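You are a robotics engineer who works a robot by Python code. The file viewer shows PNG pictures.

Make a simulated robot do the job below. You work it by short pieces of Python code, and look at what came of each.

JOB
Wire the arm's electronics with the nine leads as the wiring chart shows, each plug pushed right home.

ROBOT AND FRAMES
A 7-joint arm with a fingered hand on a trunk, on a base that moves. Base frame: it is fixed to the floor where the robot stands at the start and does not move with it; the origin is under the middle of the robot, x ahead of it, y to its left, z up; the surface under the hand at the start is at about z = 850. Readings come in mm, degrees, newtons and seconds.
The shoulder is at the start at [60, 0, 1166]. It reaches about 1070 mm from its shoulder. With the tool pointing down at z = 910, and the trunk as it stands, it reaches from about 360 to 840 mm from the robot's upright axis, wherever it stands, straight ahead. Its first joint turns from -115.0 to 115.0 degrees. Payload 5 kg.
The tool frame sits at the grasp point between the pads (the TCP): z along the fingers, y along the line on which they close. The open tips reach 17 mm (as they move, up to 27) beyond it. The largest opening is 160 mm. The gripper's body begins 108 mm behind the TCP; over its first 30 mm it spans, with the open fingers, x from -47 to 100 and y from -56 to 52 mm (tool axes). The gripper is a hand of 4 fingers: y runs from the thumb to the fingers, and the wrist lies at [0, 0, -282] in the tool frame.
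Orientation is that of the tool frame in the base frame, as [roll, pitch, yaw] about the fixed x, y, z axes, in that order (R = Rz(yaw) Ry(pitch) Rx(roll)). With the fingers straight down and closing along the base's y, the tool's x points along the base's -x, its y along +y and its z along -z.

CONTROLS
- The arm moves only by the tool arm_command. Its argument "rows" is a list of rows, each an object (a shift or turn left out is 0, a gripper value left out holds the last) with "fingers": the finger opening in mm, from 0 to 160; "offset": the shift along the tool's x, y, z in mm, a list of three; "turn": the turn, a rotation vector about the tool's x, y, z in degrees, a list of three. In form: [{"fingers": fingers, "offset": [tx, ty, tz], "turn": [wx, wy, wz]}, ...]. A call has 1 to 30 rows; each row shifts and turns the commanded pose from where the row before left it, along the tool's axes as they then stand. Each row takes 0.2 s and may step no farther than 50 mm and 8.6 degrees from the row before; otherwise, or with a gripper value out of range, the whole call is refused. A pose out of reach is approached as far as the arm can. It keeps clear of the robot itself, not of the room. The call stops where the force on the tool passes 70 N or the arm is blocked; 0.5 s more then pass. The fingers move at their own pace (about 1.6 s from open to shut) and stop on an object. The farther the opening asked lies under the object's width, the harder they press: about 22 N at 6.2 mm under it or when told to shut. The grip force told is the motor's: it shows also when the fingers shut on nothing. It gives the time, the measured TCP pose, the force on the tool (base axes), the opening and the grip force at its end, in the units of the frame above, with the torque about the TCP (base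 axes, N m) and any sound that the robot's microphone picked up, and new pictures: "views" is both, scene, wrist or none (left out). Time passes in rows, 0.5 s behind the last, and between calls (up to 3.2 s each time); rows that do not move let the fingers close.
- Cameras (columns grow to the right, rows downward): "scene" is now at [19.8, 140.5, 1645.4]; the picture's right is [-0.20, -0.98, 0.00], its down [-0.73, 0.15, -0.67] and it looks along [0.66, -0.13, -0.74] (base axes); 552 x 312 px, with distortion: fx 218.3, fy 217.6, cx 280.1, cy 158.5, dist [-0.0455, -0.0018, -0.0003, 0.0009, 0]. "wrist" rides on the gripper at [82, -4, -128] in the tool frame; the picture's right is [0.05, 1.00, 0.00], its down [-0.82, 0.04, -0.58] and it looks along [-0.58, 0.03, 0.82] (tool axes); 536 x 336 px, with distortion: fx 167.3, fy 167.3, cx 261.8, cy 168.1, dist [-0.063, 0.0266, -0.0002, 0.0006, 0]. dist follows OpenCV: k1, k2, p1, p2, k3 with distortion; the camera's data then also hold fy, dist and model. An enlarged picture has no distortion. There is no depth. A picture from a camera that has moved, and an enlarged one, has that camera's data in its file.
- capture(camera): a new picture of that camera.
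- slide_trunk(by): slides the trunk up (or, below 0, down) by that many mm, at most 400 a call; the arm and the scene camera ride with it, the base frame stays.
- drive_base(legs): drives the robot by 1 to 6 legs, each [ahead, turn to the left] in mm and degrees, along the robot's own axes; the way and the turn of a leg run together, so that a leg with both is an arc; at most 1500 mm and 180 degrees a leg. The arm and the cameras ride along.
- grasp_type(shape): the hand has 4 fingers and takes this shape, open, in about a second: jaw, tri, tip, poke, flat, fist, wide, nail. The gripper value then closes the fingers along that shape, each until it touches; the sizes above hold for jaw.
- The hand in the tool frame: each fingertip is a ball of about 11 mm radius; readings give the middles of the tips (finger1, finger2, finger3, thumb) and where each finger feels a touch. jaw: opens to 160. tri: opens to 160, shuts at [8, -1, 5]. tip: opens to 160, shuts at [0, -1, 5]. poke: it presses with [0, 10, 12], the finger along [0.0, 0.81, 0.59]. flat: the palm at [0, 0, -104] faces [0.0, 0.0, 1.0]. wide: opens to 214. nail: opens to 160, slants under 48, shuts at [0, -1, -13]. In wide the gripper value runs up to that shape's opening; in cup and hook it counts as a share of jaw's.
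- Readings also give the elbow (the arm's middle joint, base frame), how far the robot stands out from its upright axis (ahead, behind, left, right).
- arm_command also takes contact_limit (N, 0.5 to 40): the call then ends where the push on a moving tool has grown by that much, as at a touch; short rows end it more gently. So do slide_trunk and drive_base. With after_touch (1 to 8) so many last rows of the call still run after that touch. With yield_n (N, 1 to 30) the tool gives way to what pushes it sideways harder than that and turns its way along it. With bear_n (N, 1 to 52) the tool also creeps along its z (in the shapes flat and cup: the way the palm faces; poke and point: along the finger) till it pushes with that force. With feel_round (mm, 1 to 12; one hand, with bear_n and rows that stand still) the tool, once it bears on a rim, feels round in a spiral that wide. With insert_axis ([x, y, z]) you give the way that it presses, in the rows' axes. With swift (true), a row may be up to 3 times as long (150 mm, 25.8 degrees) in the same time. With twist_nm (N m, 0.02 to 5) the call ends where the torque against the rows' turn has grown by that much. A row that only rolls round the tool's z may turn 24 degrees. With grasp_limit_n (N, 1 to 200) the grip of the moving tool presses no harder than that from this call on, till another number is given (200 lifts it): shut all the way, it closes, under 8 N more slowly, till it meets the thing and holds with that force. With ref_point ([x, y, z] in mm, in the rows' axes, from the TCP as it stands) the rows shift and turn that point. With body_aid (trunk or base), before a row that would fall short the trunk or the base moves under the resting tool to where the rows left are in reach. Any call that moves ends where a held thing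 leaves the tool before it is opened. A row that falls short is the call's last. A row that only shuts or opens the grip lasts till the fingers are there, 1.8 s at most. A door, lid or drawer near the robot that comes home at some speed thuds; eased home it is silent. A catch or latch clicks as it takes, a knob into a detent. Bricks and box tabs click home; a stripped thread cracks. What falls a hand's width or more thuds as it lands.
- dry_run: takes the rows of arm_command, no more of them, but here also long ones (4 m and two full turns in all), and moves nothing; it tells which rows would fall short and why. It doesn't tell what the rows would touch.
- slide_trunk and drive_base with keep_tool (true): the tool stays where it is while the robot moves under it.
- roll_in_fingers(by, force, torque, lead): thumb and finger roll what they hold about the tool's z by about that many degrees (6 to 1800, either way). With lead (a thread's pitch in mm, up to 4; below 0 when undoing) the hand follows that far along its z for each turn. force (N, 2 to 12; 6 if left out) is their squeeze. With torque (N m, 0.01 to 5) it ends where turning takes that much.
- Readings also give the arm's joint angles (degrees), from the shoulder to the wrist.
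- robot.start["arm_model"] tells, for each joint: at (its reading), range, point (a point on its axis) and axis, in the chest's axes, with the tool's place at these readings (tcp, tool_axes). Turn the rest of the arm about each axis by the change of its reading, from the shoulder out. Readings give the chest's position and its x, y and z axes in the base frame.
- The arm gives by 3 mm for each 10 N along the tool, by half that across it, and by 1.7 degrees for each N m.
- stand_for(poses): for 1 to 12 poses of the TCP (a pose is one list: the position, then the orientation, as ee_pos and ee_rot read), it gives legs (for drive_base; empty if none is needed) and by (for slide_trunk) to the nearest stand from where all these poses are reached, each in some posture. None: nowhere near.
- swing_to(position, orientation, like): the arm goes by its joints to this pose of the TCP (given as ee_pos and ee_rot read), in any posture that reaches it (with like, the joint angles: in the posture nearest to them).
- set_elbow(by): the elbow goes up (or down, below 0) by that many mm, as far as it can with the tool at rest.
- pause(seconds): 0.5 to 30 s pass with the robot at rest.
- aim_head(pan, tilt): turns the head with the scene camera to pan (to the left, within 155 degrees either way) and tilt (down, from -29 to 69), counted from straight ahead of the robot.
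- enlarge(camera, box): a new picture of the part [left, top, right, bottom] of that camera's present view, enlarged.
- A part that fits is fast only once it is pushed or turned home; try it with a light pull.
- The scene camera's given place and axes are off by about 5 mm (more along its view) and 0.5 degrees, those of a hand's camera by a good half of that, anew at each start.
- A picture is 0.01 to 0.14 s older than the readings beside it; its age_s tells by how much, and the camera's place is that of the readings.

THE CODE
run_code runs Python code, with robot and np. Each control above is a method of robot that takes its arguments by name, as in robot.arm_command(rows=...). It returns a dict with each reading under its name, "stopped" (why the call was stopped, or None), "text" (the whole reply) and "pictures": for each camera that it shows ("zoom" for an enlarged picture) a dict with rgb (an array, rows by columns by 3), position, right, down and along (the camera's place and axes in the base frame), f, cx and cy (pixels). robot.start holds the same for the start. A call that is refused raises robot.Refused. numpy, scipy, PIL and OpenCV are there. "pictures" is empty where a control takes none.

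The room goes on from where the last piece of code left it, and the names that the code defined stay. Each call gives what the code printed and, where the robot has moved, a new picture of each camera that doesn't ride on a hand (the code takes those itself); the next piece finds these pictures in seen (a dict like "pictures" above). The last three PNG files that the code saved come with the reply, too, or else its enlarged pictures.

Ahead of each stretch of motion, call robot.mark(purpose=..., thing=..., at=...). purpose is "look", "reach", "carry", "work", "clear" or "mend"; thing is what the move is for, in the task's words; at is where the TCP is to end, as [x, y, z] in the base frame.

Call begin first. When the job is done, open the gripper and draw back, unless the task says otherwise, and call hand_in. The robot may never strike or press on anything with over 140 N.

Request:
begin()

```text
The code runs in /workdir/runs/start0.
t: 0.0
ee_pos: [400.4, 286.1, 1247.0]
ee_rot: [-179.9, 0.0, 180.0]
contact_force: [0.3, -0.1, 0.1]
moment: [0.03, -0.01, -0.02]
gripper_width: 160.0
finger_force: 0.1
shape: jaw
fingertips: [[30.4, 90.0, 7.6], [-0.1, 89.9, 7.5], [-29.3, 89.9, 6.8], [0.3, -92.0, 3.1]]
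joint angles: [2.3, 2.2, 43.7, 97.4, -31.1, 97.2, -78.0]
elbow: [103.6, 26.4, 1552.9]
trunk travel left (down, up): [-775.0, 215.0]
robot x, y, heading: [-3.6, 0.3, 0.1]
stands out: [456.0, 302.0, 389.0, 345.0]
chest position: [0.9, 0.8, 1167.3]
chest axes: [[1.0, 0.0, 0.0], [0.0, 1.0, -0.0001], [0.0, 0.0001, 1.0]]
head pan, tilt: [-11.5, 47.7]
at 0 s; pictures: scene
```

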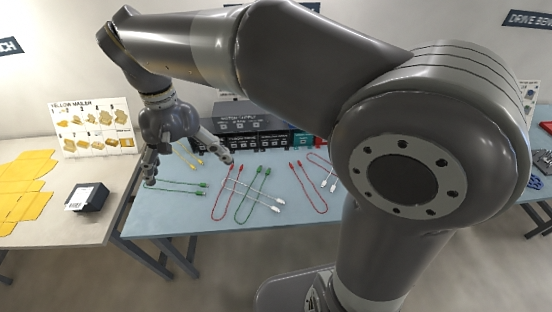

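```python
import os, json
from PIL import Image
print(os.getcwd())
print({k:(v if k!='pictures' else list(v)) for k,v in robot.start.items()})
def save(p,name,scale=1):
    im=Image.fromarray(p['rgb'])
    if scale!=1: im=im.resize((int(im.width*scale),int(im.height*scale)),Image.LANCZOS)
    im.save(name)
r=robot.capture(camera='wrist')
print(r['pictures']['wrist'].keys())
w0=r['pictures']['wrist']
save(w0,'w0.png',2)
r=robot.enlarge(camera='scene',box=[120,90,360,240])
z=r['pictures']['zoom']; print(z['rgb'].shape, {k:v for k,v in z.items() if k!='rgb'})
save(z,'z0.png',1.5)
```

```text
/workdir/runs/start0
{'stopped': None, 'text': 't: 0.0\nee_pos: [400.4, 286.1, 1247.0]\nee_rot: [-179.9, 0.0, 180.0]\ncontact_force: [0.3, -0.1, 0.1]\nmoment: [0.03, -0.01, -0.02]\ngripper_width: 160.0\nfinger_force: 0.1\nshape: jaw\nfingertips: [[30.4, 90.0, 7.6], [-0.1, 89.9, 7.5], [-29.3, 89.9, 6.8], [0.3, -92.0, 3.1]]\njoint angles: [2.3, 2.2, 43.7, 97.4, -31.1, 97.2, -78.0]\nelbow: [103.6, 26.4, 1552.9]\ntrunk travel left (down, up): [-775.0, 215.0]\nrobot x, y, heading: [-3.6, 0.3, 0.1]\nstands out: [456.0, 302.0, 389.0, 345.0]\nchest position: [0.9, 0.8, 1167.3]\nchest axes: [[1.0, 0.0, 0.0], [0.0, 1.0, -0.0001], [0.0, 0.0001, 1.0]]\nhead pan, tilt: [-11.5, 47.7]', 't': 0.0, 'ee_pos': [400.4, 286.1, 1247.0], 'ee_rot': [-179.9, 0.0, 180.0], 'contact_force': [0.3, -0.1, 0.1], 'moment': [0.03, -0.01, -0.02], 'gripper_width': 160.0, 'finger_force': 0.1, 'shape': 'jaw', 'fingertips': [[30.4, 90.0, 7.6], [-0.1, 89.9, 7.5], [-29.3, 89.9, 6.8], [0.3, -92.0, 3.1]], 'joint angles': [2.3, 2.2, 43.7, 97.4, -31.1, 97.2, -78.0], 'elbow': [103.6, 26.4, 1552.9], 'trunk travel left (down, up)': [-775.0, 215.0], 'robot x, y, heading': [-3.6, 0.3, 0.1], 'stands out': [456.0, 302.0, 389.0, 345.0],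 'chest position': [0.9, 0.8, 1167.3], 'chest axes': [[1.0, 0.0, 0.0], [0.0, 1.0, -0.0001], [0.0, 0.0001, 1.0]], 'head pan, tilt': [-11.5, 47.7], 'pictures': ['scene', 'wrist'], 'arm_model': {'at': [2.32, 2.23, 43.66, 97.36, -31.15, 97.22, -78.0], 'range': [[-112.0, 112.0], [-18.0, 155.0], [-147.0, 147.0], [2.0, 147.0], [-164.0, 164.0], [-164.0, 164.0], [-172.0, 172.0]], 'point': [[60.0, -0.1, -99.9], [60.0, -0.2, 0.1], [64.5, -0.4, 116.0], [104.7, 25.3, 385.5], [203.0, 111.0, 405.0], [400.5, 286.2, 363.3], [400.6, 286.2, 293.3]], 'axis': [[0.0, 0.0001, -1.0], [0.0405, 0.9992, 0.0001], [0.0389, -0.0017, 0.9992], [-0.66, 0.7508, 0.027], [0.7391, 0.6553, -0.1559], [-0.1798, 0.847, -0.5002], [0.0001, -0.0001, -1.0]], 'slides': [False, False, False, False, False, False, False], 'tcp': [400.6, 286.2, 81.6], 'tool_axes': [[-1.0, 0.0002, -0.0001], [0.0002, 1.0, -0.0001], [0.0001, -0.0001, -1.0]]}}
dict_keys(['position', 'right', 'down', 'along', 'f', 'cx', 'cy', 'fy', 'dist', 'model', 'age_s', 'rgb'])
(315, 552, 3) {'position': array([  19.8,  140.5, 1645.4]), 'right': array([-1.999e-01, -9.798e-01,  1.000e-04]), 'down': array([-0.7253,  0.1479, -0.6724]), 'along': array([ 0.6588, -0.1345, -0.7402]), 'f': 440.6, 'cx': 362.1, 'cy': 143.2, 'age_s': 0.034}
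at 0 s; pictures: w0.png, z0.png
```

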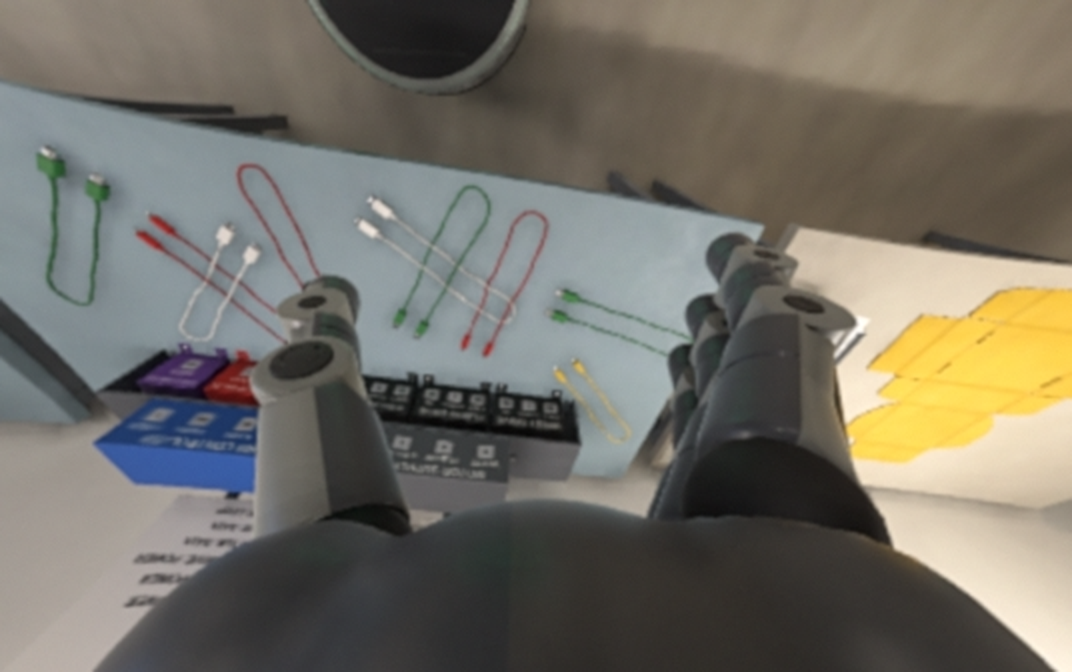

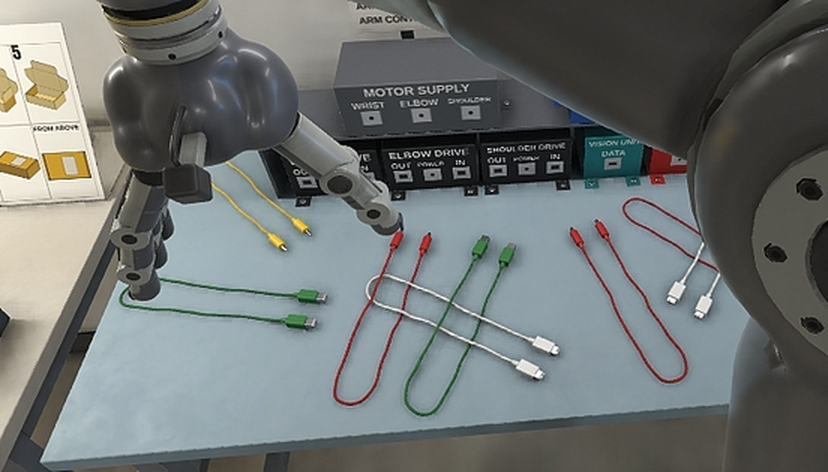

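```python
def zoom(cam,box,name,scale=2):
    r=robot.enlarge(camera=cam,box=[float(b) for b in box]); z=r['pictures']['zoom']; save(z,name,scale); return z
za=zoom('scene',[190,90,290,160],'za.png')
zb=zoom('wrist',[0,200,180,336],'zb.png')
zc=zoom('wrist',[0,50,180,200],'zc.png')
print(za['rgb'].shape,zb['rgb'].shape)
```

```text
(315, 552, 3) (332, 536, 3)
at 0 s; pictures: za.png, zb.png, zc.png
```

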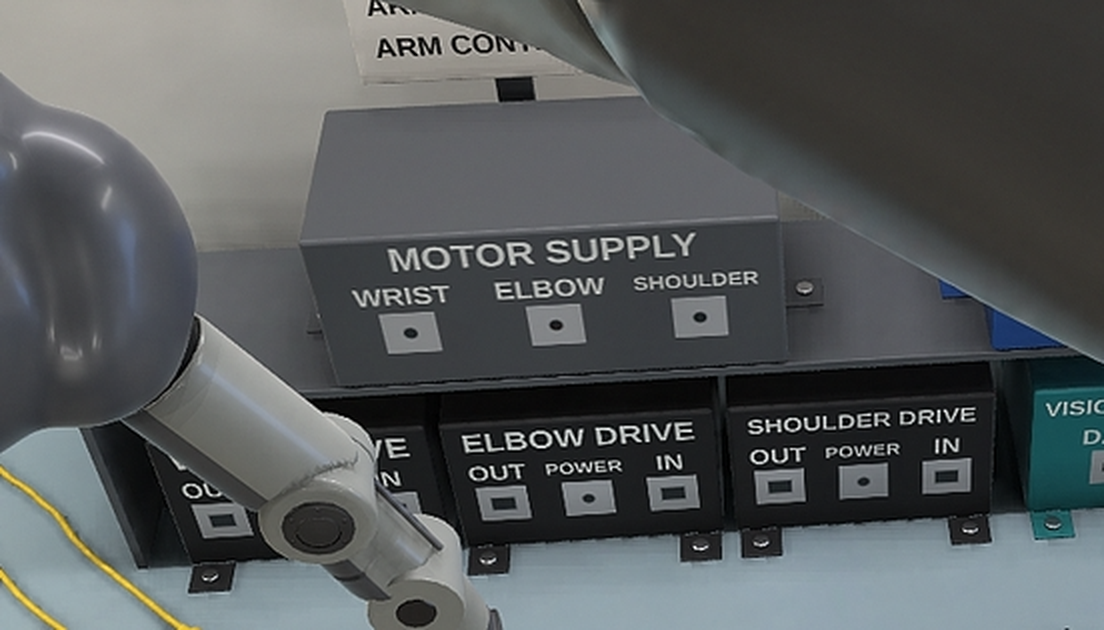

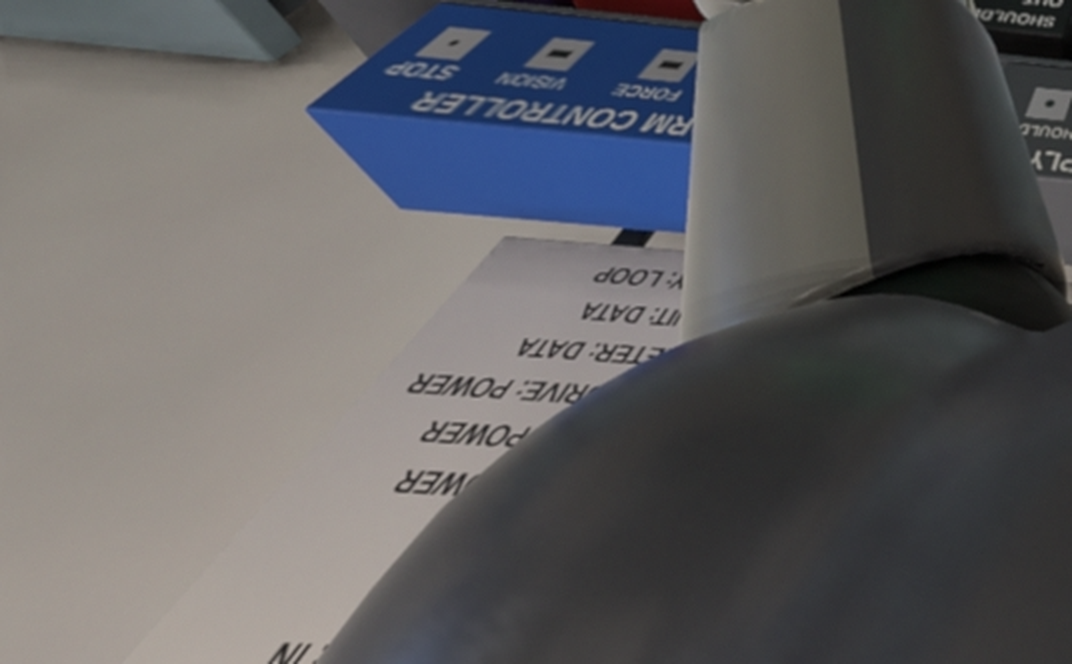

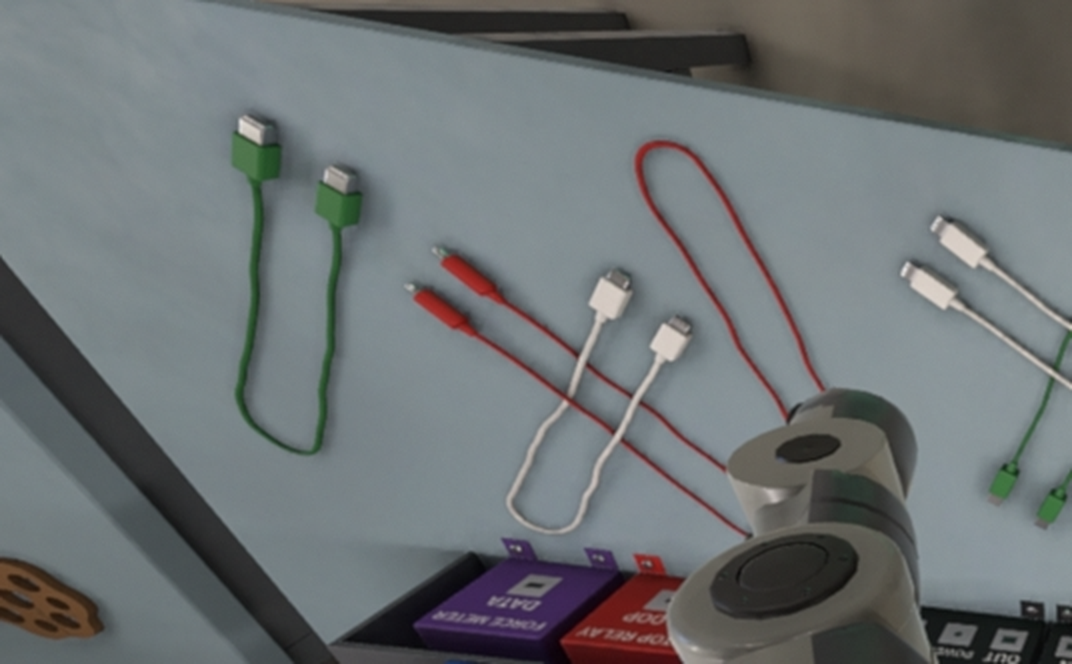

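```python
import cv2
from scipy.spatial.transform import Rotation as Rot
np.set_printoptions(precision=2,suppress=True,linewidth=150)
def ray(p,u,v):
    f=p['f']; fy=p.get('fy',f)
    if 'dist' in p and p['dist'] is not None and np.any(np.array(p['dist'])!=0):
        K=np.array([[f,0,p['cx']],[0,fy,p['cy']],[0,0,1.]])
        xy=cv2.undistortPoints(np.array([[[u,v]]],float),K,np.array(p['dist'],float))[0,0]
    else: xy=[(u-p['cx'])/f,(v-p['cy'])/fy]
    d=xy[0]*np.array(p['right'])+xy[1]*np.array(p['down'])+np.array(p['along'])
    return np.array(p['position'],float),d/np.linalg.norm(d)
def onz(p,u,v,z=850):
    o,d=ray(p,u,v); return o+d*(z-o[2])/d[2]
def onx(p,u,v,x):
    o,d=ray(p,u,v); return o+d*(x-o[0])/d[0]
def proj(p,P):
    P=np.atleast_2d(np.array(P,float))-np.array(p['position'])
    c=np.stack([P@np.array(p['right']),P@np.array(p['down']),P@np.array(p['along'])],1)
    x=c[:,0]/c[:,2]; y=c[:,1]/c[:,2]
    if 'dist' in p and p['dist'] is not None:
        k1,k2,p1,p2,k3=p['dist']; r2=x*x+y*y; s=1+k1*r2+k2*r2**2+k3*r2**3
        x,y=x*s+2*p1*x*y+p2*(r2+2*x*x), y*s+p1*(r2+2*y*y)+2*p2*x*y
    return np.stack([x*p['f']+p['cx'],y*p.get('fy',p['f'])+p['cy']],1).squeeze()
def tri(*obs):
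    A=np.zeros((3,3));b=np.zeros(3);R=[]
    for p,u,v in obs:
        o,d=ray(p,u,v);M=np.eye(3)-np.outer(d,d);A+=M;b+=M@o;R.append((o,M))
    X=np.linalg.solve(A,b); return X,[round(float(np.linalg.norm(M@(X-o))),2) for o,M in R]
s0=robot.start['pictures']['scene']
for n,(u,v) in dict(edgeL=(45,462),edgeR=(725,403),g1=(310,296),g2=(298,321),y1=(277,241),r1=(396,240),r2=(425,243),g3=(481,247),w1=(545,346),r3=(576,237),w3=(677,292),foot=(470,190)).items():
    print(n,onz(z,u/1.5,v/1.5))
print('foot',onz(za,487/2,558/2),onz(za,968/2,528/2),onz(za,210/2,576/2), onz(za,540/2,540/2),onz(za,940/2,516/2))
z1=zoom('scene',[180,168,226,200],'z1.png')
z2=zoom('scene',[225,158,275,182],'z2.png')
z3=zoom('scene',[255,190,301,218],'z3.png')
```

```text
edgeL [451.42 669.29 850.  ]
edgeR [ 358.96 -168.54  850.  ]
g1 [638.65 362.17 850.  ]
g2 [597.77 377.45 850.  ]
y1 [756.76 416.32 850.  ]
r1 [721.51 233.24 850.  ]
r2 [706.25 189.09 850.  ]
g3 [680.7  104.32 850.  ]
w1 [487.98  42.28 850.  ]
r3 [671.01 -45.35 850.  ]
w3 [ 538.19 -166.17  850.  ]
foot [807.59 105.34 850.  ]
foot [819.51 225.41 850.  ] [788.1  -49.66 850.  ] [836.6 380.2 850. ] [827.96 194.63 850.  ] [801.01 -35.8  850.  ]
at 0 s; pictures: z1.png, z2.png, z3.png
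```

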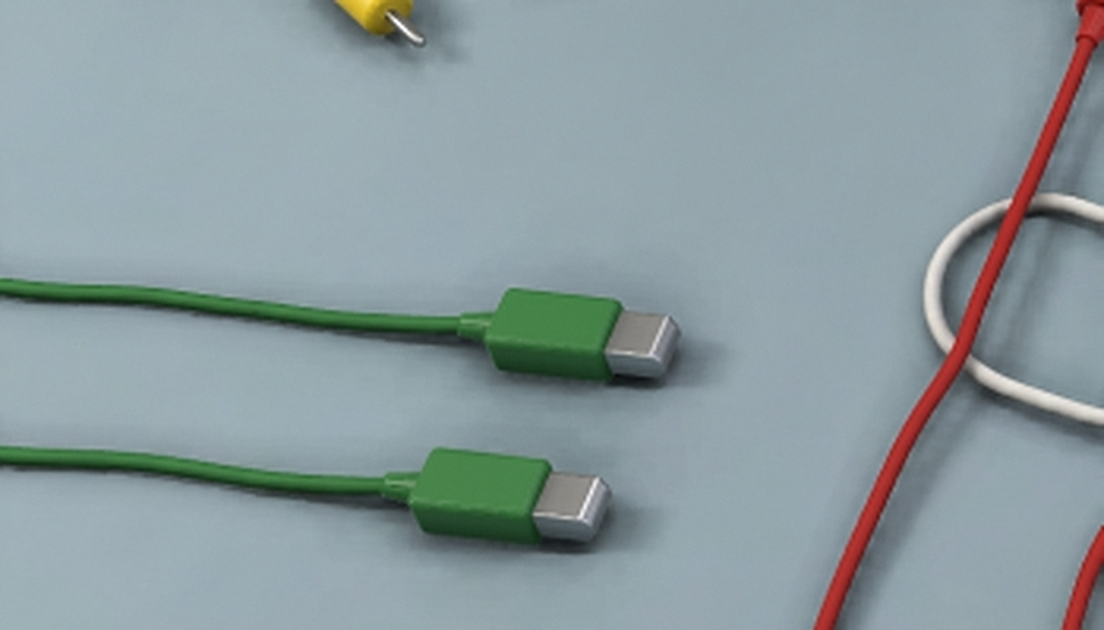

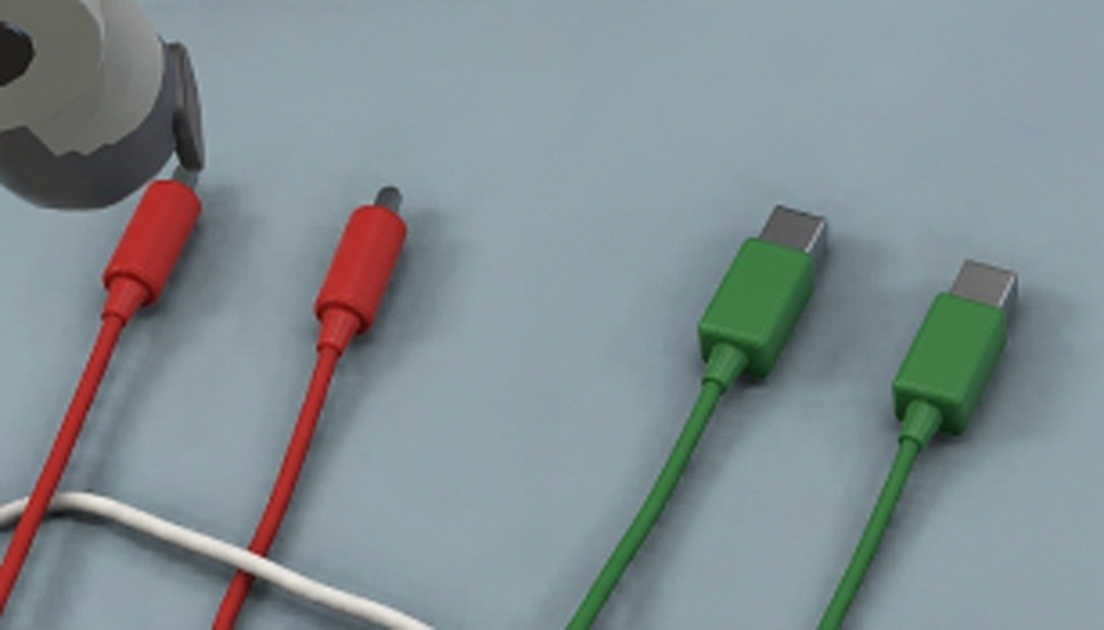

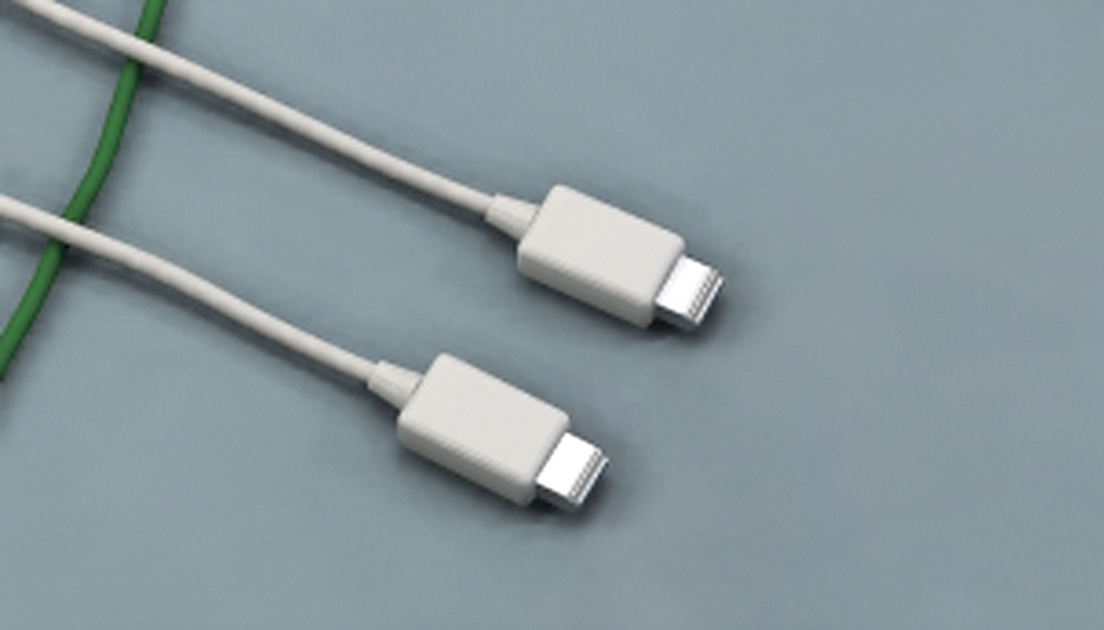

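```python
AM=robot.start['arm_model']
def Rm(rpy): return Rot.from_euler('xyz',rpy,degrees=True).as_matrix()
def rpy(R): return Rot.from_matrix(R).as_euler('xyz',degrees=True)
def fk(q,chest=(0.9,0.8,1167.3),CA=np.eye(3)):
    R=np.eye(3);t=np.zeros(3);pts=[];axs=[]
    for i in range(7):
        a=np.array(AM['axis'][i]);a=a/np.linalg.norm(a);p=np.array(AM['point'][i])
        pts.append(R@p+t);axs.append(R@a)
        Ri=Rot.from_rotvec(a*np.radians(q[i]-AM['at'][i])).as_matrix()
        t=R@(p-Ri@p)+t;R=R@Ri
    C=np.array(CA).T;c=np.array(chest)
    T=R@np.array(AM['tool_axes']).T
    return C@(R@np.array(AM['tcp'])+t)+c,C@T,np.array(pts)@C.T+c,np.array(axs)@C.T
print(fk(AM['at']))
print(fk([0,0,0,0,0,0,0]))
st=dict(robot.start)
def rows_to(p0,R0,p1,R1,n=1):
    rows=[];rv=Rot.from_matrix(R0.T@R1).as_rotvec(degrees=True)/n;R=R0.copy()
    for i in range(n):
        rows.append(dict(offset=list(map(float,R.T@(np.array(p1)-p0)/n)),turn=list(map(float,rv))))
        R=R@Rot.from_rotvec(rv,degrees=True).as_matrix()
    return rows
r=robot.dry_run(rows=rows_to(np.array(st['ee_pos']),Rm(st['ee_rot']),[640,360,1000],Rm([180,0,90])))
print(r)
print([m for m in dir(robot) if not m.startswith('_')])
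```

```text
(array([ 401.5,  287. , 1248.9]), array([[-1.,  0.,  0.],
       [ 0.,  1., -0.],
       [-0., -0., -1.]]), array([[  60.9,    0.7, 1067.4],
       [  60.9,    0.6, 1167.4],
       [  65.4,    0.4, 1283.3],
       [ 105.6,   26.1, 1552.8],
       [ 203.9,  111.8, 1572.3],
       [ 401.4,  287. , 1530.6],
       [ 401.5,  287. , 1460.6]]), array([[ 0.  ,  0.  , -1.  ],
       [ 0.04,  1.  ,  0.  ],
       [ 0.04, -0.  ,  1.  ],
       [-0.66,  0.75,  0.03],
       [ 0.74,  0.66, -0.16],
       [-0.18,  0.85, -0.5 ],
       [ 0.  , -0.  , -1.  ]]))
(array([  60.78,    0.54, 2228.96]), array([[-0., -1.,  0.],
       [ 1., -0., -0.],
       [ 0.,  0.,  1.]]), array([[  60.9 ,    0.7 , 1067.4 ],
       [  60.9 ,    0.6 , 1167.4 ],
       [  60.89,    0.58, 1283.39],
       [ 100.47,    0.58, 1554.2 ],
       [  60.87,    0.55, 1679.98],
       [  60.88,    0.59, 1947.26],
       [  60.79,    0.56, 2017.26]]), array([[ 0.  ,  0.  , -1.  ],
       [ 0.  ,  1.  ,  0.  ],
       [ 0.  , -0.  ,  1.  ],
       [ 0.  ,  1.  ,  0.  ],
       [ 0.  , -0.  ,  1.  ],
       [-0.  ,  0.87,  0.5 ],
       [ 0.  , -0.  ,  1.  ]]))
{'stopped': None, 'text': 'every row is in reach\nfingertips at the last pose, as now bent (base frame): [[730.0, 391.0, 994.0], [730.0, 361.0, 994.0], [730.0, 331.0, 994.0], [548.0, 361.0, 997.0]]', 'every row is in reach': '', 'fingertips at the last pose, as now bent (base frame)': [[730.0, 391.0, 994.0], [730.0, 361.0, 994.0], [730.0, 331.0, 994.0], [548.0, 361.0, 997.0]], 'pictures': {}}
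['Refused', 'start']
at 0 s; pictures: scene
```

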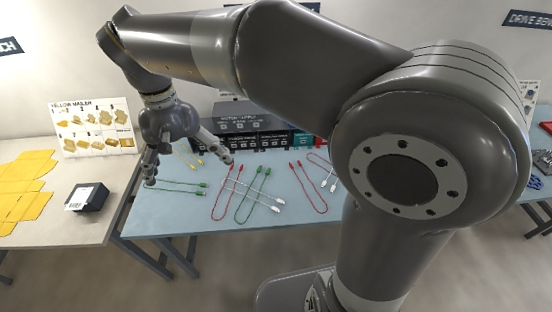

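```python
QL=np.array(AM['range'])
def ik(p,R,q0,chest=(0.9,0.8,1167.3),CA=np.eye(3),it=60):
    q=np.array(q0,float)
    for k in range(it):
        t,T,pts,axs=fk(q,chest,CA)
        e=np.r_[(np.array(p)-t)/300,Rot.from_matrix(R@T.T).as_rotvec()]
        if np.linalg.norm(e)<1e-4: break
        J=np.r_[np.cross(axs,t-pts).T/300,axs.T]
        n=np.linalg.norm(e); e=e*min(1,0.15/n)
        dq=J.T@np.linalg.solve(J@J.T+1e-4*np.eye(6),e)
        q=np.clip(q+np.degrees(dq),QL[:,0],QL[:,1])
    return q,np.linalg.norm(np.r_[(np.array(p)-t),300*Rot.from_matrix(R@T.T).as_rotvec()])
def path_ik(q0,p1,R1,n=15,**k):
    p0,R0,_,_=fk(q0,**k);q=q0;rv=Rot.from_matrix(R0.T@R1).as_rotvec()
    for i in range(1,n+1):
        q,e=ik(p0+(np.array(p1)-p0)*i/n,R0@Rot.from_rotvec(rv*i/n).as_matrix(),q,**k)
    return q,e
def drawarm(p,q,**k):
    im=p['rgb'].copy();t,T,pts,_=fk(q,**k);ch=[pts[1],pts[3],pts[4],pts[5],t-T[:,2]*110]
    ov=im.copy()
    for a,b in zip(ch[:-1],ch[1:]):
        for s in np.linspace(0,1,20):
            X=a+(b-a)*s;d=(X-p['position'])@p['along']
            if d>50:
                u=proj(p,X);cv2.circle(ov,(int(u[0]),int(u[1])),int(55*p['f']/d),(255,0,255),-1)
    return (im*0.5+ov*0.5).astype(np.uint8)
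ims=[]
for P,Rr in [([620,400,1000],Rm([180,0,150])),([620,400,1100],Rm([180,0,180])),([500,-250,1000],Rm([180,0,180])),([720,430,960],Rm([180,0,90]))]:
    q,e=path_ik(AM['at'],P,Rr);print(q,e,fk(q)[2][3]);ims.append(drawarm(s0,q))
Image.fromarray(np.vstack([np.hstack(ims[:2]),np.hstack(ims[2:])])).save('a.png')
```

```text
[-18.94  50.63  30.79  66.23 -48.58  82.19 -34.59] 0.0018056628914242638 [ 357.56  123.82 1386.51]
[-18.18  47.27  35.49  58.29 -55.27  97.51 -71.54] 0.0020932167562302856 [ 344.47  117.86 1406.22]
[  37.23   22.52    8.96  108.8   -19.81   57.24 -131.23] 0.0058332609203892395 [ 211.28 -105.97 1509.73]
[-28.06  69.69  21.75  31.18 -49.24  96.04   9.54] 4.895655358712985 [ 385.4   190.21 1267.21]
at 0 s; pictures: a.png
```

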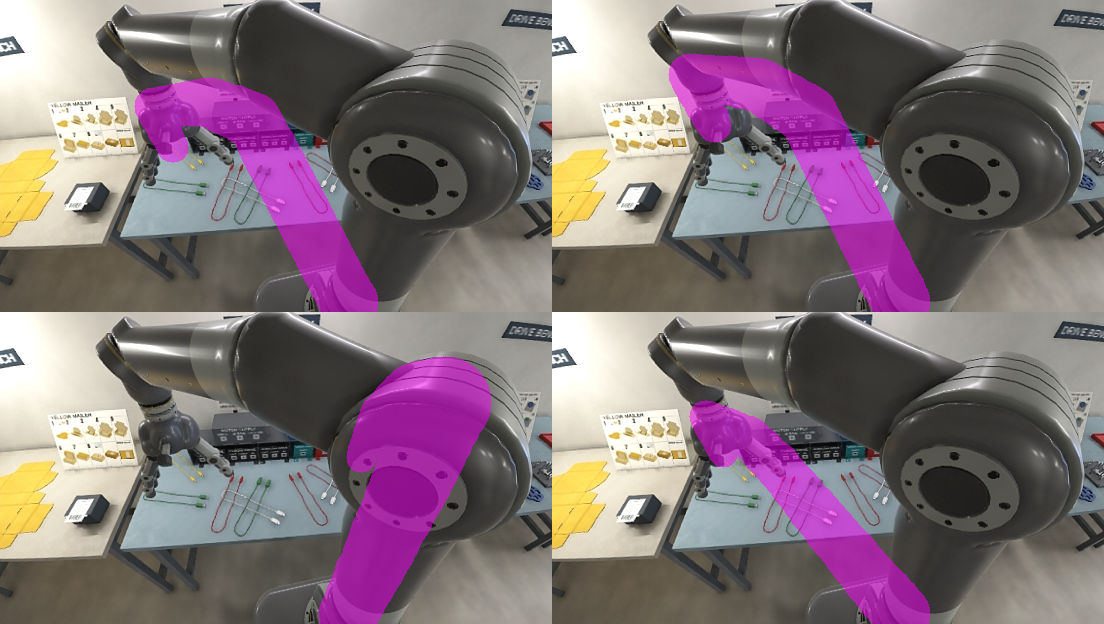

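```python
Z0={}
def zs(cam,u,v,w=None):
    W,H=(552,312) if cam=='scene' else (536,336)
    w=w or W/6; h=w*H/W
    l=min(max(u-w/2,0),W-w); t=min(max(v-h/2,0),H-h)
    return robot.enlarge(camera=cam,box=[float(l),float(t),float(l+w),float(t+h)])['pictures']['zoom']
for k,(u,v) in dict(a=(240,135),b=(290,145),c=(180,175),d=(245,200),e=(310,175),f=(310,205)).items():
    Z0[k]=zs('scene',u,v)
W0={}
for k,(u,v) in dict(a=(45,100),b=(110,130),c=(100,195),d=(210,200),e=(260,200),f=(290,170),g=(200,140)).items():
    W0[k]=zs('wrist',u,v)
robot.mark(purpose='reach',thing='plug of the left green lead',at=[620,400,980])
r=robot.grasp_type(shape='nail');print(r['text'])
save(Z0['a'],'a.png',2);save(Z0['b'],'b.png',2);save(W0['e'],'c.png',2)
```

```text
t: 0.9
ee_pos: [400.5, 286.1, 1247.1]
ee_rot: [-179.9, 0.0, 180.0]
contact_force: [-0.4, 0.2, -0.2]
moment: [0.0, 0.04, 0.01]
gripper_width: 160.0
finger_force: 0.1
shape: nail
fingertips: [[30.2, 124.0, -14.3], [-0.1, 89.9, 7.5], [-29.7, 124.3, -14.4], [-0.6, -93.1, 4.4]]
joint angles: [2.3, 2.2, 43.7, 97.4, -31.1, 97.2, -78.0]
elbow: [103.6, 26.4, 1552.9]
trunk travel left (down, up): [-775.0, 215.0]
robot x, y, heading: [-3.6, 0.3, 0.1]
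stands out: [457.0, 302.0, 425.0, 345.0]
chest position: [0.9, 0.8, 1167.3]
chest axes: [[1.0, 0.0, 0.0], [0.0, 1.0, -0.0001], [0.0, 0.0001, 1.0]]
head pan, tilt: [-11.5, 47.7]
at 1 s; pictures: scene, a.png, b.png, c.png
```

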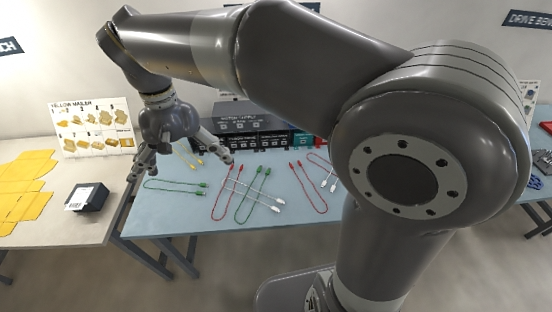

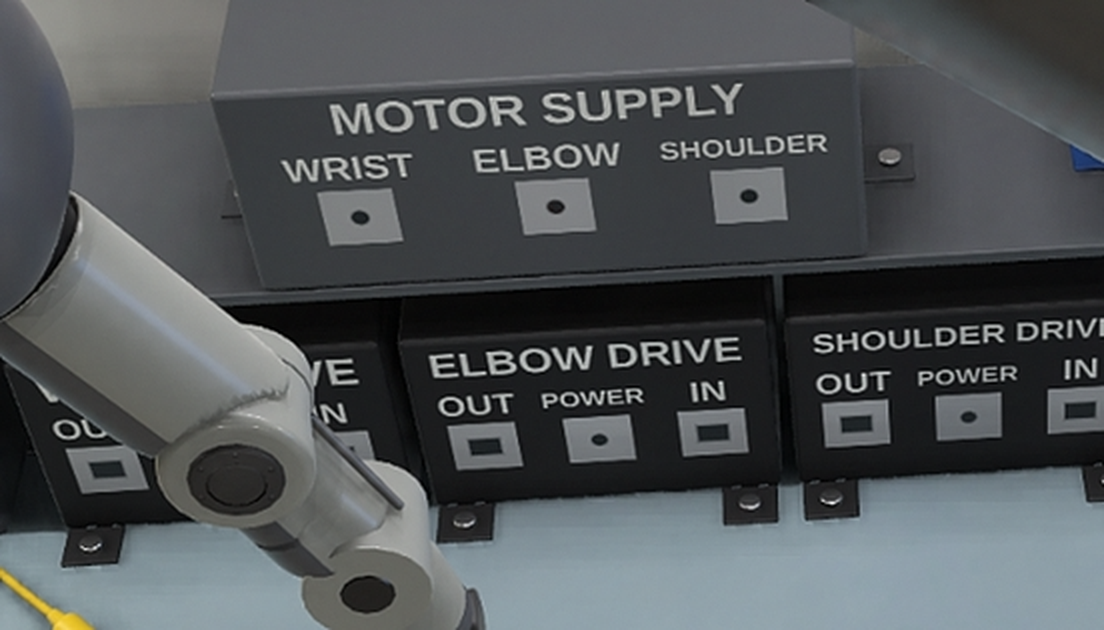

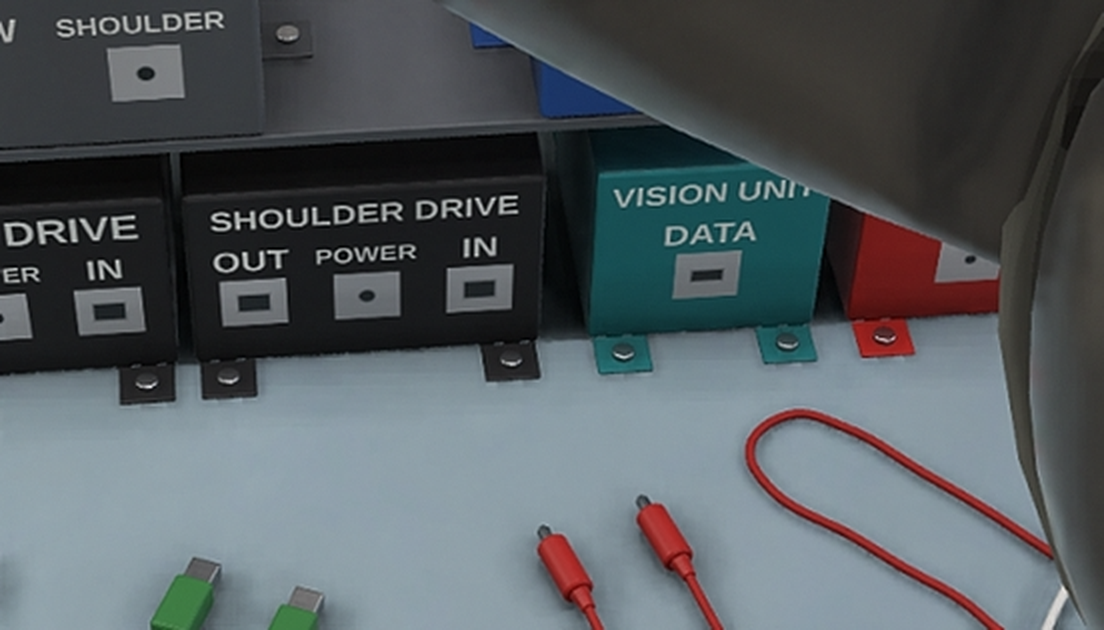

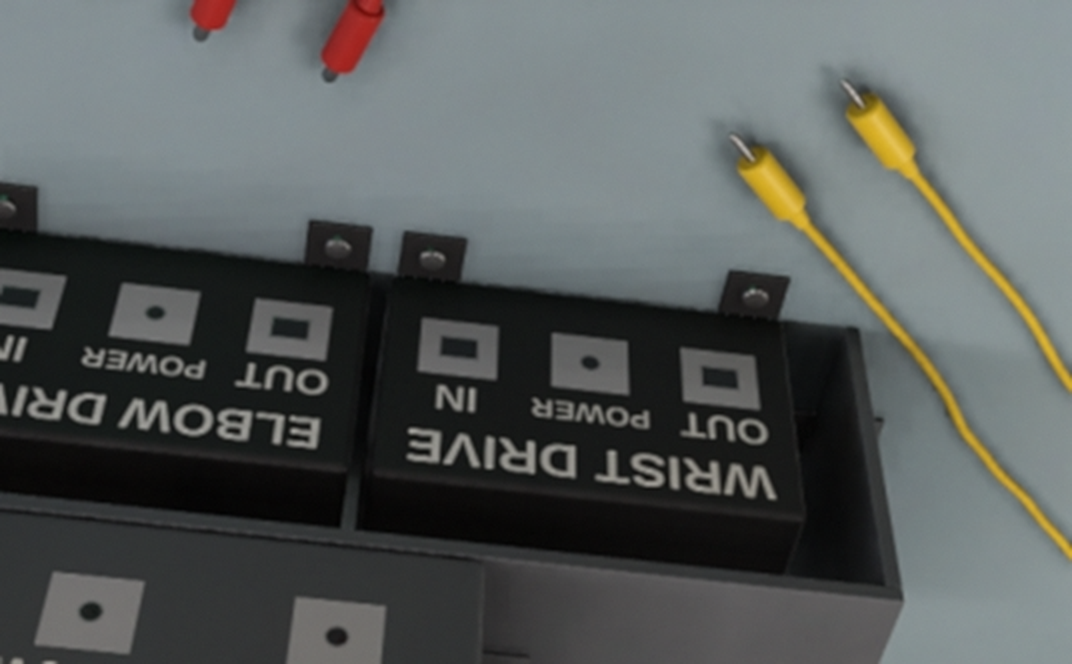

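```python
st=r
def toolR(s): return Rm(s['ee_rot'])
def t2b(s,v): return np.array(s['ee_pos'])+np.array(v,float)@toolR(s).T
def b2t(s,P): return (np.array(P,float)-np.array(s['ee_pos']))@toolR(s)
sc=robot.capture(camera='scene')['pictures']['scene']
wr=robot.capture(camera='wrist')['pictures']['wrist']
for i in (1,3):
    print(proj(sc,t2b(st,st['fingertips'][i])),proj(wr,t2b(st,st['fingertips'][i])))
a=zs('scene',*proj(sc,t2b(st,st['fingertips'][3])),w=50)
b=zs('scene',*proj(sc,t2b(st,st['fingertips'][1])),w=92)
c=zs('wrist',*proj(wr,t2b(st,st['fingertips'][3])))
d=zs('wrist',*proj(wr,t2b(st,st['fingertips'][1])))
def grid(ps,name,scale=1,cols=2):
    ims=[p['rgb'] if isinstance(p,dict) else p for p in ps]
    h=max(i.shape[0] for i in ims);w=max(i.shape[1] for i in ims);rows=(len(ims)+cols-1)//cols
    G=np.zeros((h*rows,w*cols,3),np.uint8)
    for k,i in enumerate(ims): G[k//cols*h:k//cols*h+i.shape[0],k%cols*w:k%cols*w+i.shape[1]]=i
    save(dict(rgb=G),name,scale)
grid([a,b,c,d],'a.png',1.3)
print(a['f'],b['f'],c['f'])
```

```text
[153.49 171.48] [353.15 159.46]
[228.84 159.25] [162.57 153.25]
2386.3 1232.6 950.8
at 1 s; pictures: a.png
```

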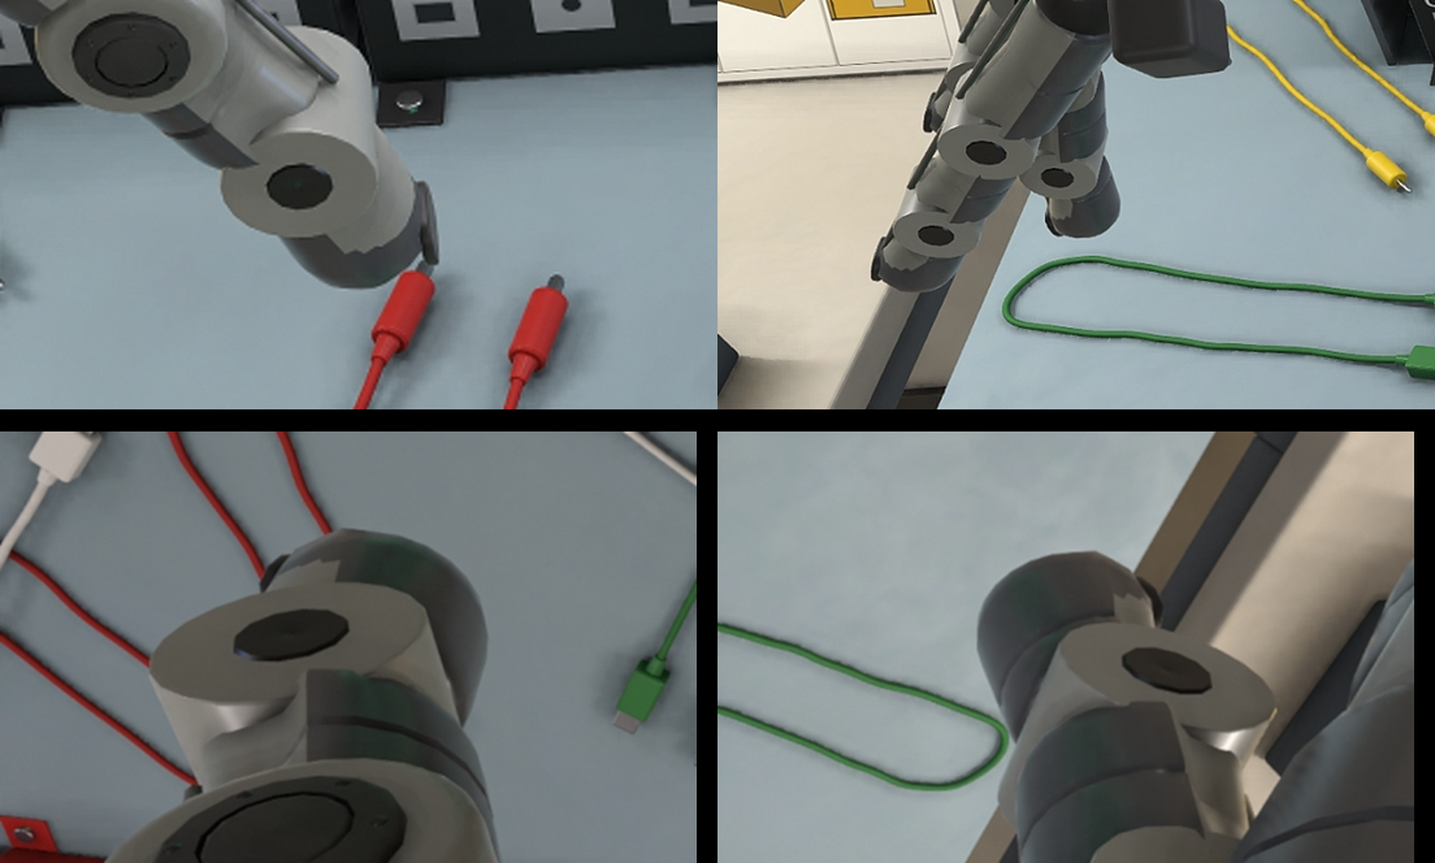

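```python
for zz in (200,300,400): print(zz,onz(sc,262,283,zz),onz(sc,330,266,zz))
print('legs',onz(w0,285/2,123/2,0),onz(w0,230/2,108/2,0),onz(w0,615/2,175/2,0),onz(w0,657/2,183/2,0))
print('table right edge',onz(zc,10/2,262/2),onz(zc,330/2,645/2))
# sockets from two cameras
obs={'W_OUT':((105,469),(719,377)),'E_OUT':((485,446),(290,328)),'E_PWR':((599,439),(155,312)),'M_W':((360,217),(337,636)),'M_E':((555,206),(90,611))}
for k,(a_,b_) in obs.items():
    print(k,*tri((Z0['a'],a_[0]/2,a_[1]/2),(W0['e'],b_[0]/2,b_[1]/2)))
print('foot',*tri((Z0['a'],464/2,520/2),(W0['e'],337/2,247/2)))
print('foot',*tri((Z0['a'],90/2,545/2),(W0['e'],756/2,298/2)))
# plug sizes
for zz in (850,864):
  print([onz(z1,u/2,v/2,zz) for u,v in [(512,289),(622,302),(604,347),(490,335),(665,316)]])
e=zs('scene',300,275,w=180)
save(e,'a.png',1.5)
```

```text
200 [343.93 184.52 200.  ] [ 354.04 -244.96  200.  ]
300 [321.5  181.48 300.  ] [ 330.92 -218.29  300.  ]
400 [299.08 178.43 400.  ] [ 307.79 -191.62  400.  ]
legs [ 404.79 -568.24    0.  ] [ 369.79 -744.41    0.  ] [521.79 638.65   0.  ] [539.6  807.06   0.  ]
table right edge [ 509.34 -617.13  850.  ] [ 896.57 -658.95  850.  ]
W_OUT [859.17 369.36 873.64] [2.11, 2.11]
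E_OUT [841.42 211.42 873.68] [2.37, 2.37]
E_PWR [834.07 163.44 875.44] [2.31, 2.31]
M_W [ 840.05  239.9  1003.68] [2.09, 2.09]
M_E [ 830.45  165.29 1004.61] [2.01, 2.01]
foot [831.38 225.77 841.45] [2.31, 2.31]
foot [867.62 388.68 823.03] [2.59, 2.59]
[array([653.78, 375.29, 850.  ]), array([644.93, 350.3 , 850.  ]), array([632.86, 354.02, 850.  ]), array([641.5, 379.7, 850. ]), array([638.92, 340.51, 850.  ])]
[array([642.62, 371.16, 864.  ]), array([633.93, 346.6 , 864.  ]), array([622.07, 350.26, 864.  ]), array([630.55, 375.49, 864.  ]), array([628.02, 336.99, 864.  ])]
at 1 s; pictures: a.png
```

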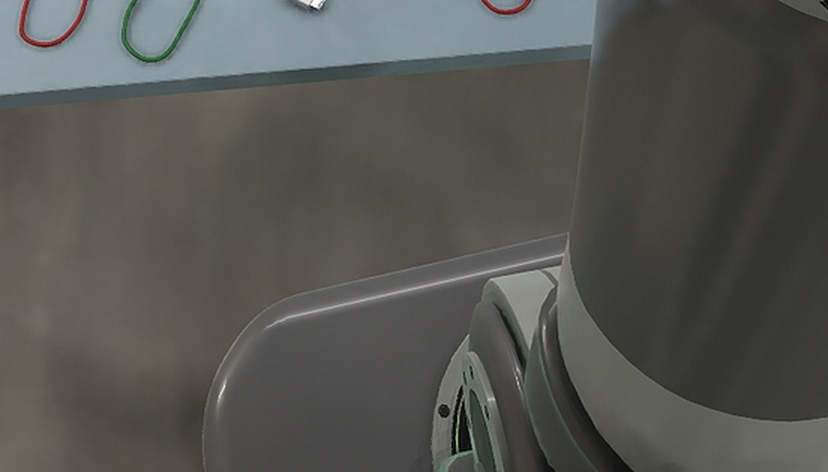

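```python
def HR(h,tilt=0,roll=0):
    # heading h (plug axis), tilt of fingers toward heading, roll about the heading axis
    return Rot.from_euler('z',h,degrees=True).as_matrix()@Rot.from_euler('x',roll,degrees=True).as_matrix()@Rot.from_euler('y',-tilt,degrees=True).as_matrix()@np.diag([-1.,1,-1])
print(HR(0,30))
ims=[]
for dx in (60,110):
  ch=(dx,0.8,1167.3); p=dict(sc); p['position']=sc['position']+np.array([dx,0,0])
  for P,Rr in [([610,400,960],HR(-100,20)),([598,380,870],HR(-100,35))]:
    q,e=path_ik(AM['at'],P,Rr,chest=ch);print(q,round(e,1),fk(q,ch)[2][3]);ims.append(drawarm(p,q,chest=ch))
    q2,e=path_ik(q,[810,270,880],HR(-6,35),chest=ch);print('   ',q2,round(e,1),fk(q2,ch)[2][3])
    q2,e=path_ik(q2,[750,-250,880],HR(-6,35),chest=ch);print('   ',q2,round(e,1),fk(q2,ch)[2][3])
grid(ims,'a.png')
print(robot.stand_for(poses=[list(map(float,np.r_[P,rpy(R)])) for P,R in [([598,380,870],HR(-100,35)),([810,270,880],HR(-6,35)),([750,-300,880],HR(-6,35)),([450,-470,870],HR(180,35)),([750,420,870],HR(-135,35))]])['text'])
```

```text
[[-0.87  0.    0.5 ]
 [ 0.    1.    0.  ]
 [-0.5   0.   -0.87]]
[-33.46  55.92  21.24  61.72 -59.1  100.8   35.17] 0.0 [ 396.65  200.61 1353.61]
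    [-14.6   51.43  19.35  90.7  -90.41  36.33  -0.55] 0.0 [ 431.89   95.39 1379.39]
    [  45.01   44.72   22.98  107.   -147.38    1.98   29.28] 0.0 [ 341.59 -199.25 1416.6 ]
[-40.29  71.15  15.55  49.28 -69.29 114.23  29.35] 0.0 [ 401.79  253.41 1256.34]
    [-12.91  51.93  21.78  90.7  -92.57  37.95  -0.62] 0.0 [ 435.64   87.98 1377.01]
    [  45.13   44.75   23.12  107.   -145.07    2.04   26.87] 0.0 [ 341.33 -199.73 1416.45]
[-33.35  50.74  23.68  72.62 -56.73  95.46  42.98] 0.0 [ 430.64  191.12 1384.15]
    [-17.25  46.74  17.62 100.17 -96.13  35.28  10.64] 0.0 [ 460.18  103.21 1405.03]
    [  53.22   42.4    28.43  115.42 -164.      6.54   39.64] 0.0 [ 356.56 -217.57 1429.58]
[-40.03  65.5   18.83  62.19 -66.49 107.78  39.48] 0.0 [ 443.22  246.78 1293.77]
    [-15.3   47.23  20.19 100.17 -97.96  37.01  10.28] 0.0 [ 464.62   95.33 1402.82]
    [  53.22   42.4    28.44  115.42 -164.      6.54   39.64] 0.0 [ 356.56 -217.57 1429.58]
legs: [[0.0, 11.3], [382.4, 0.0], [0.0, -11.3]]
by: 0.0
at 1 s; pictures: scene, a.png
```

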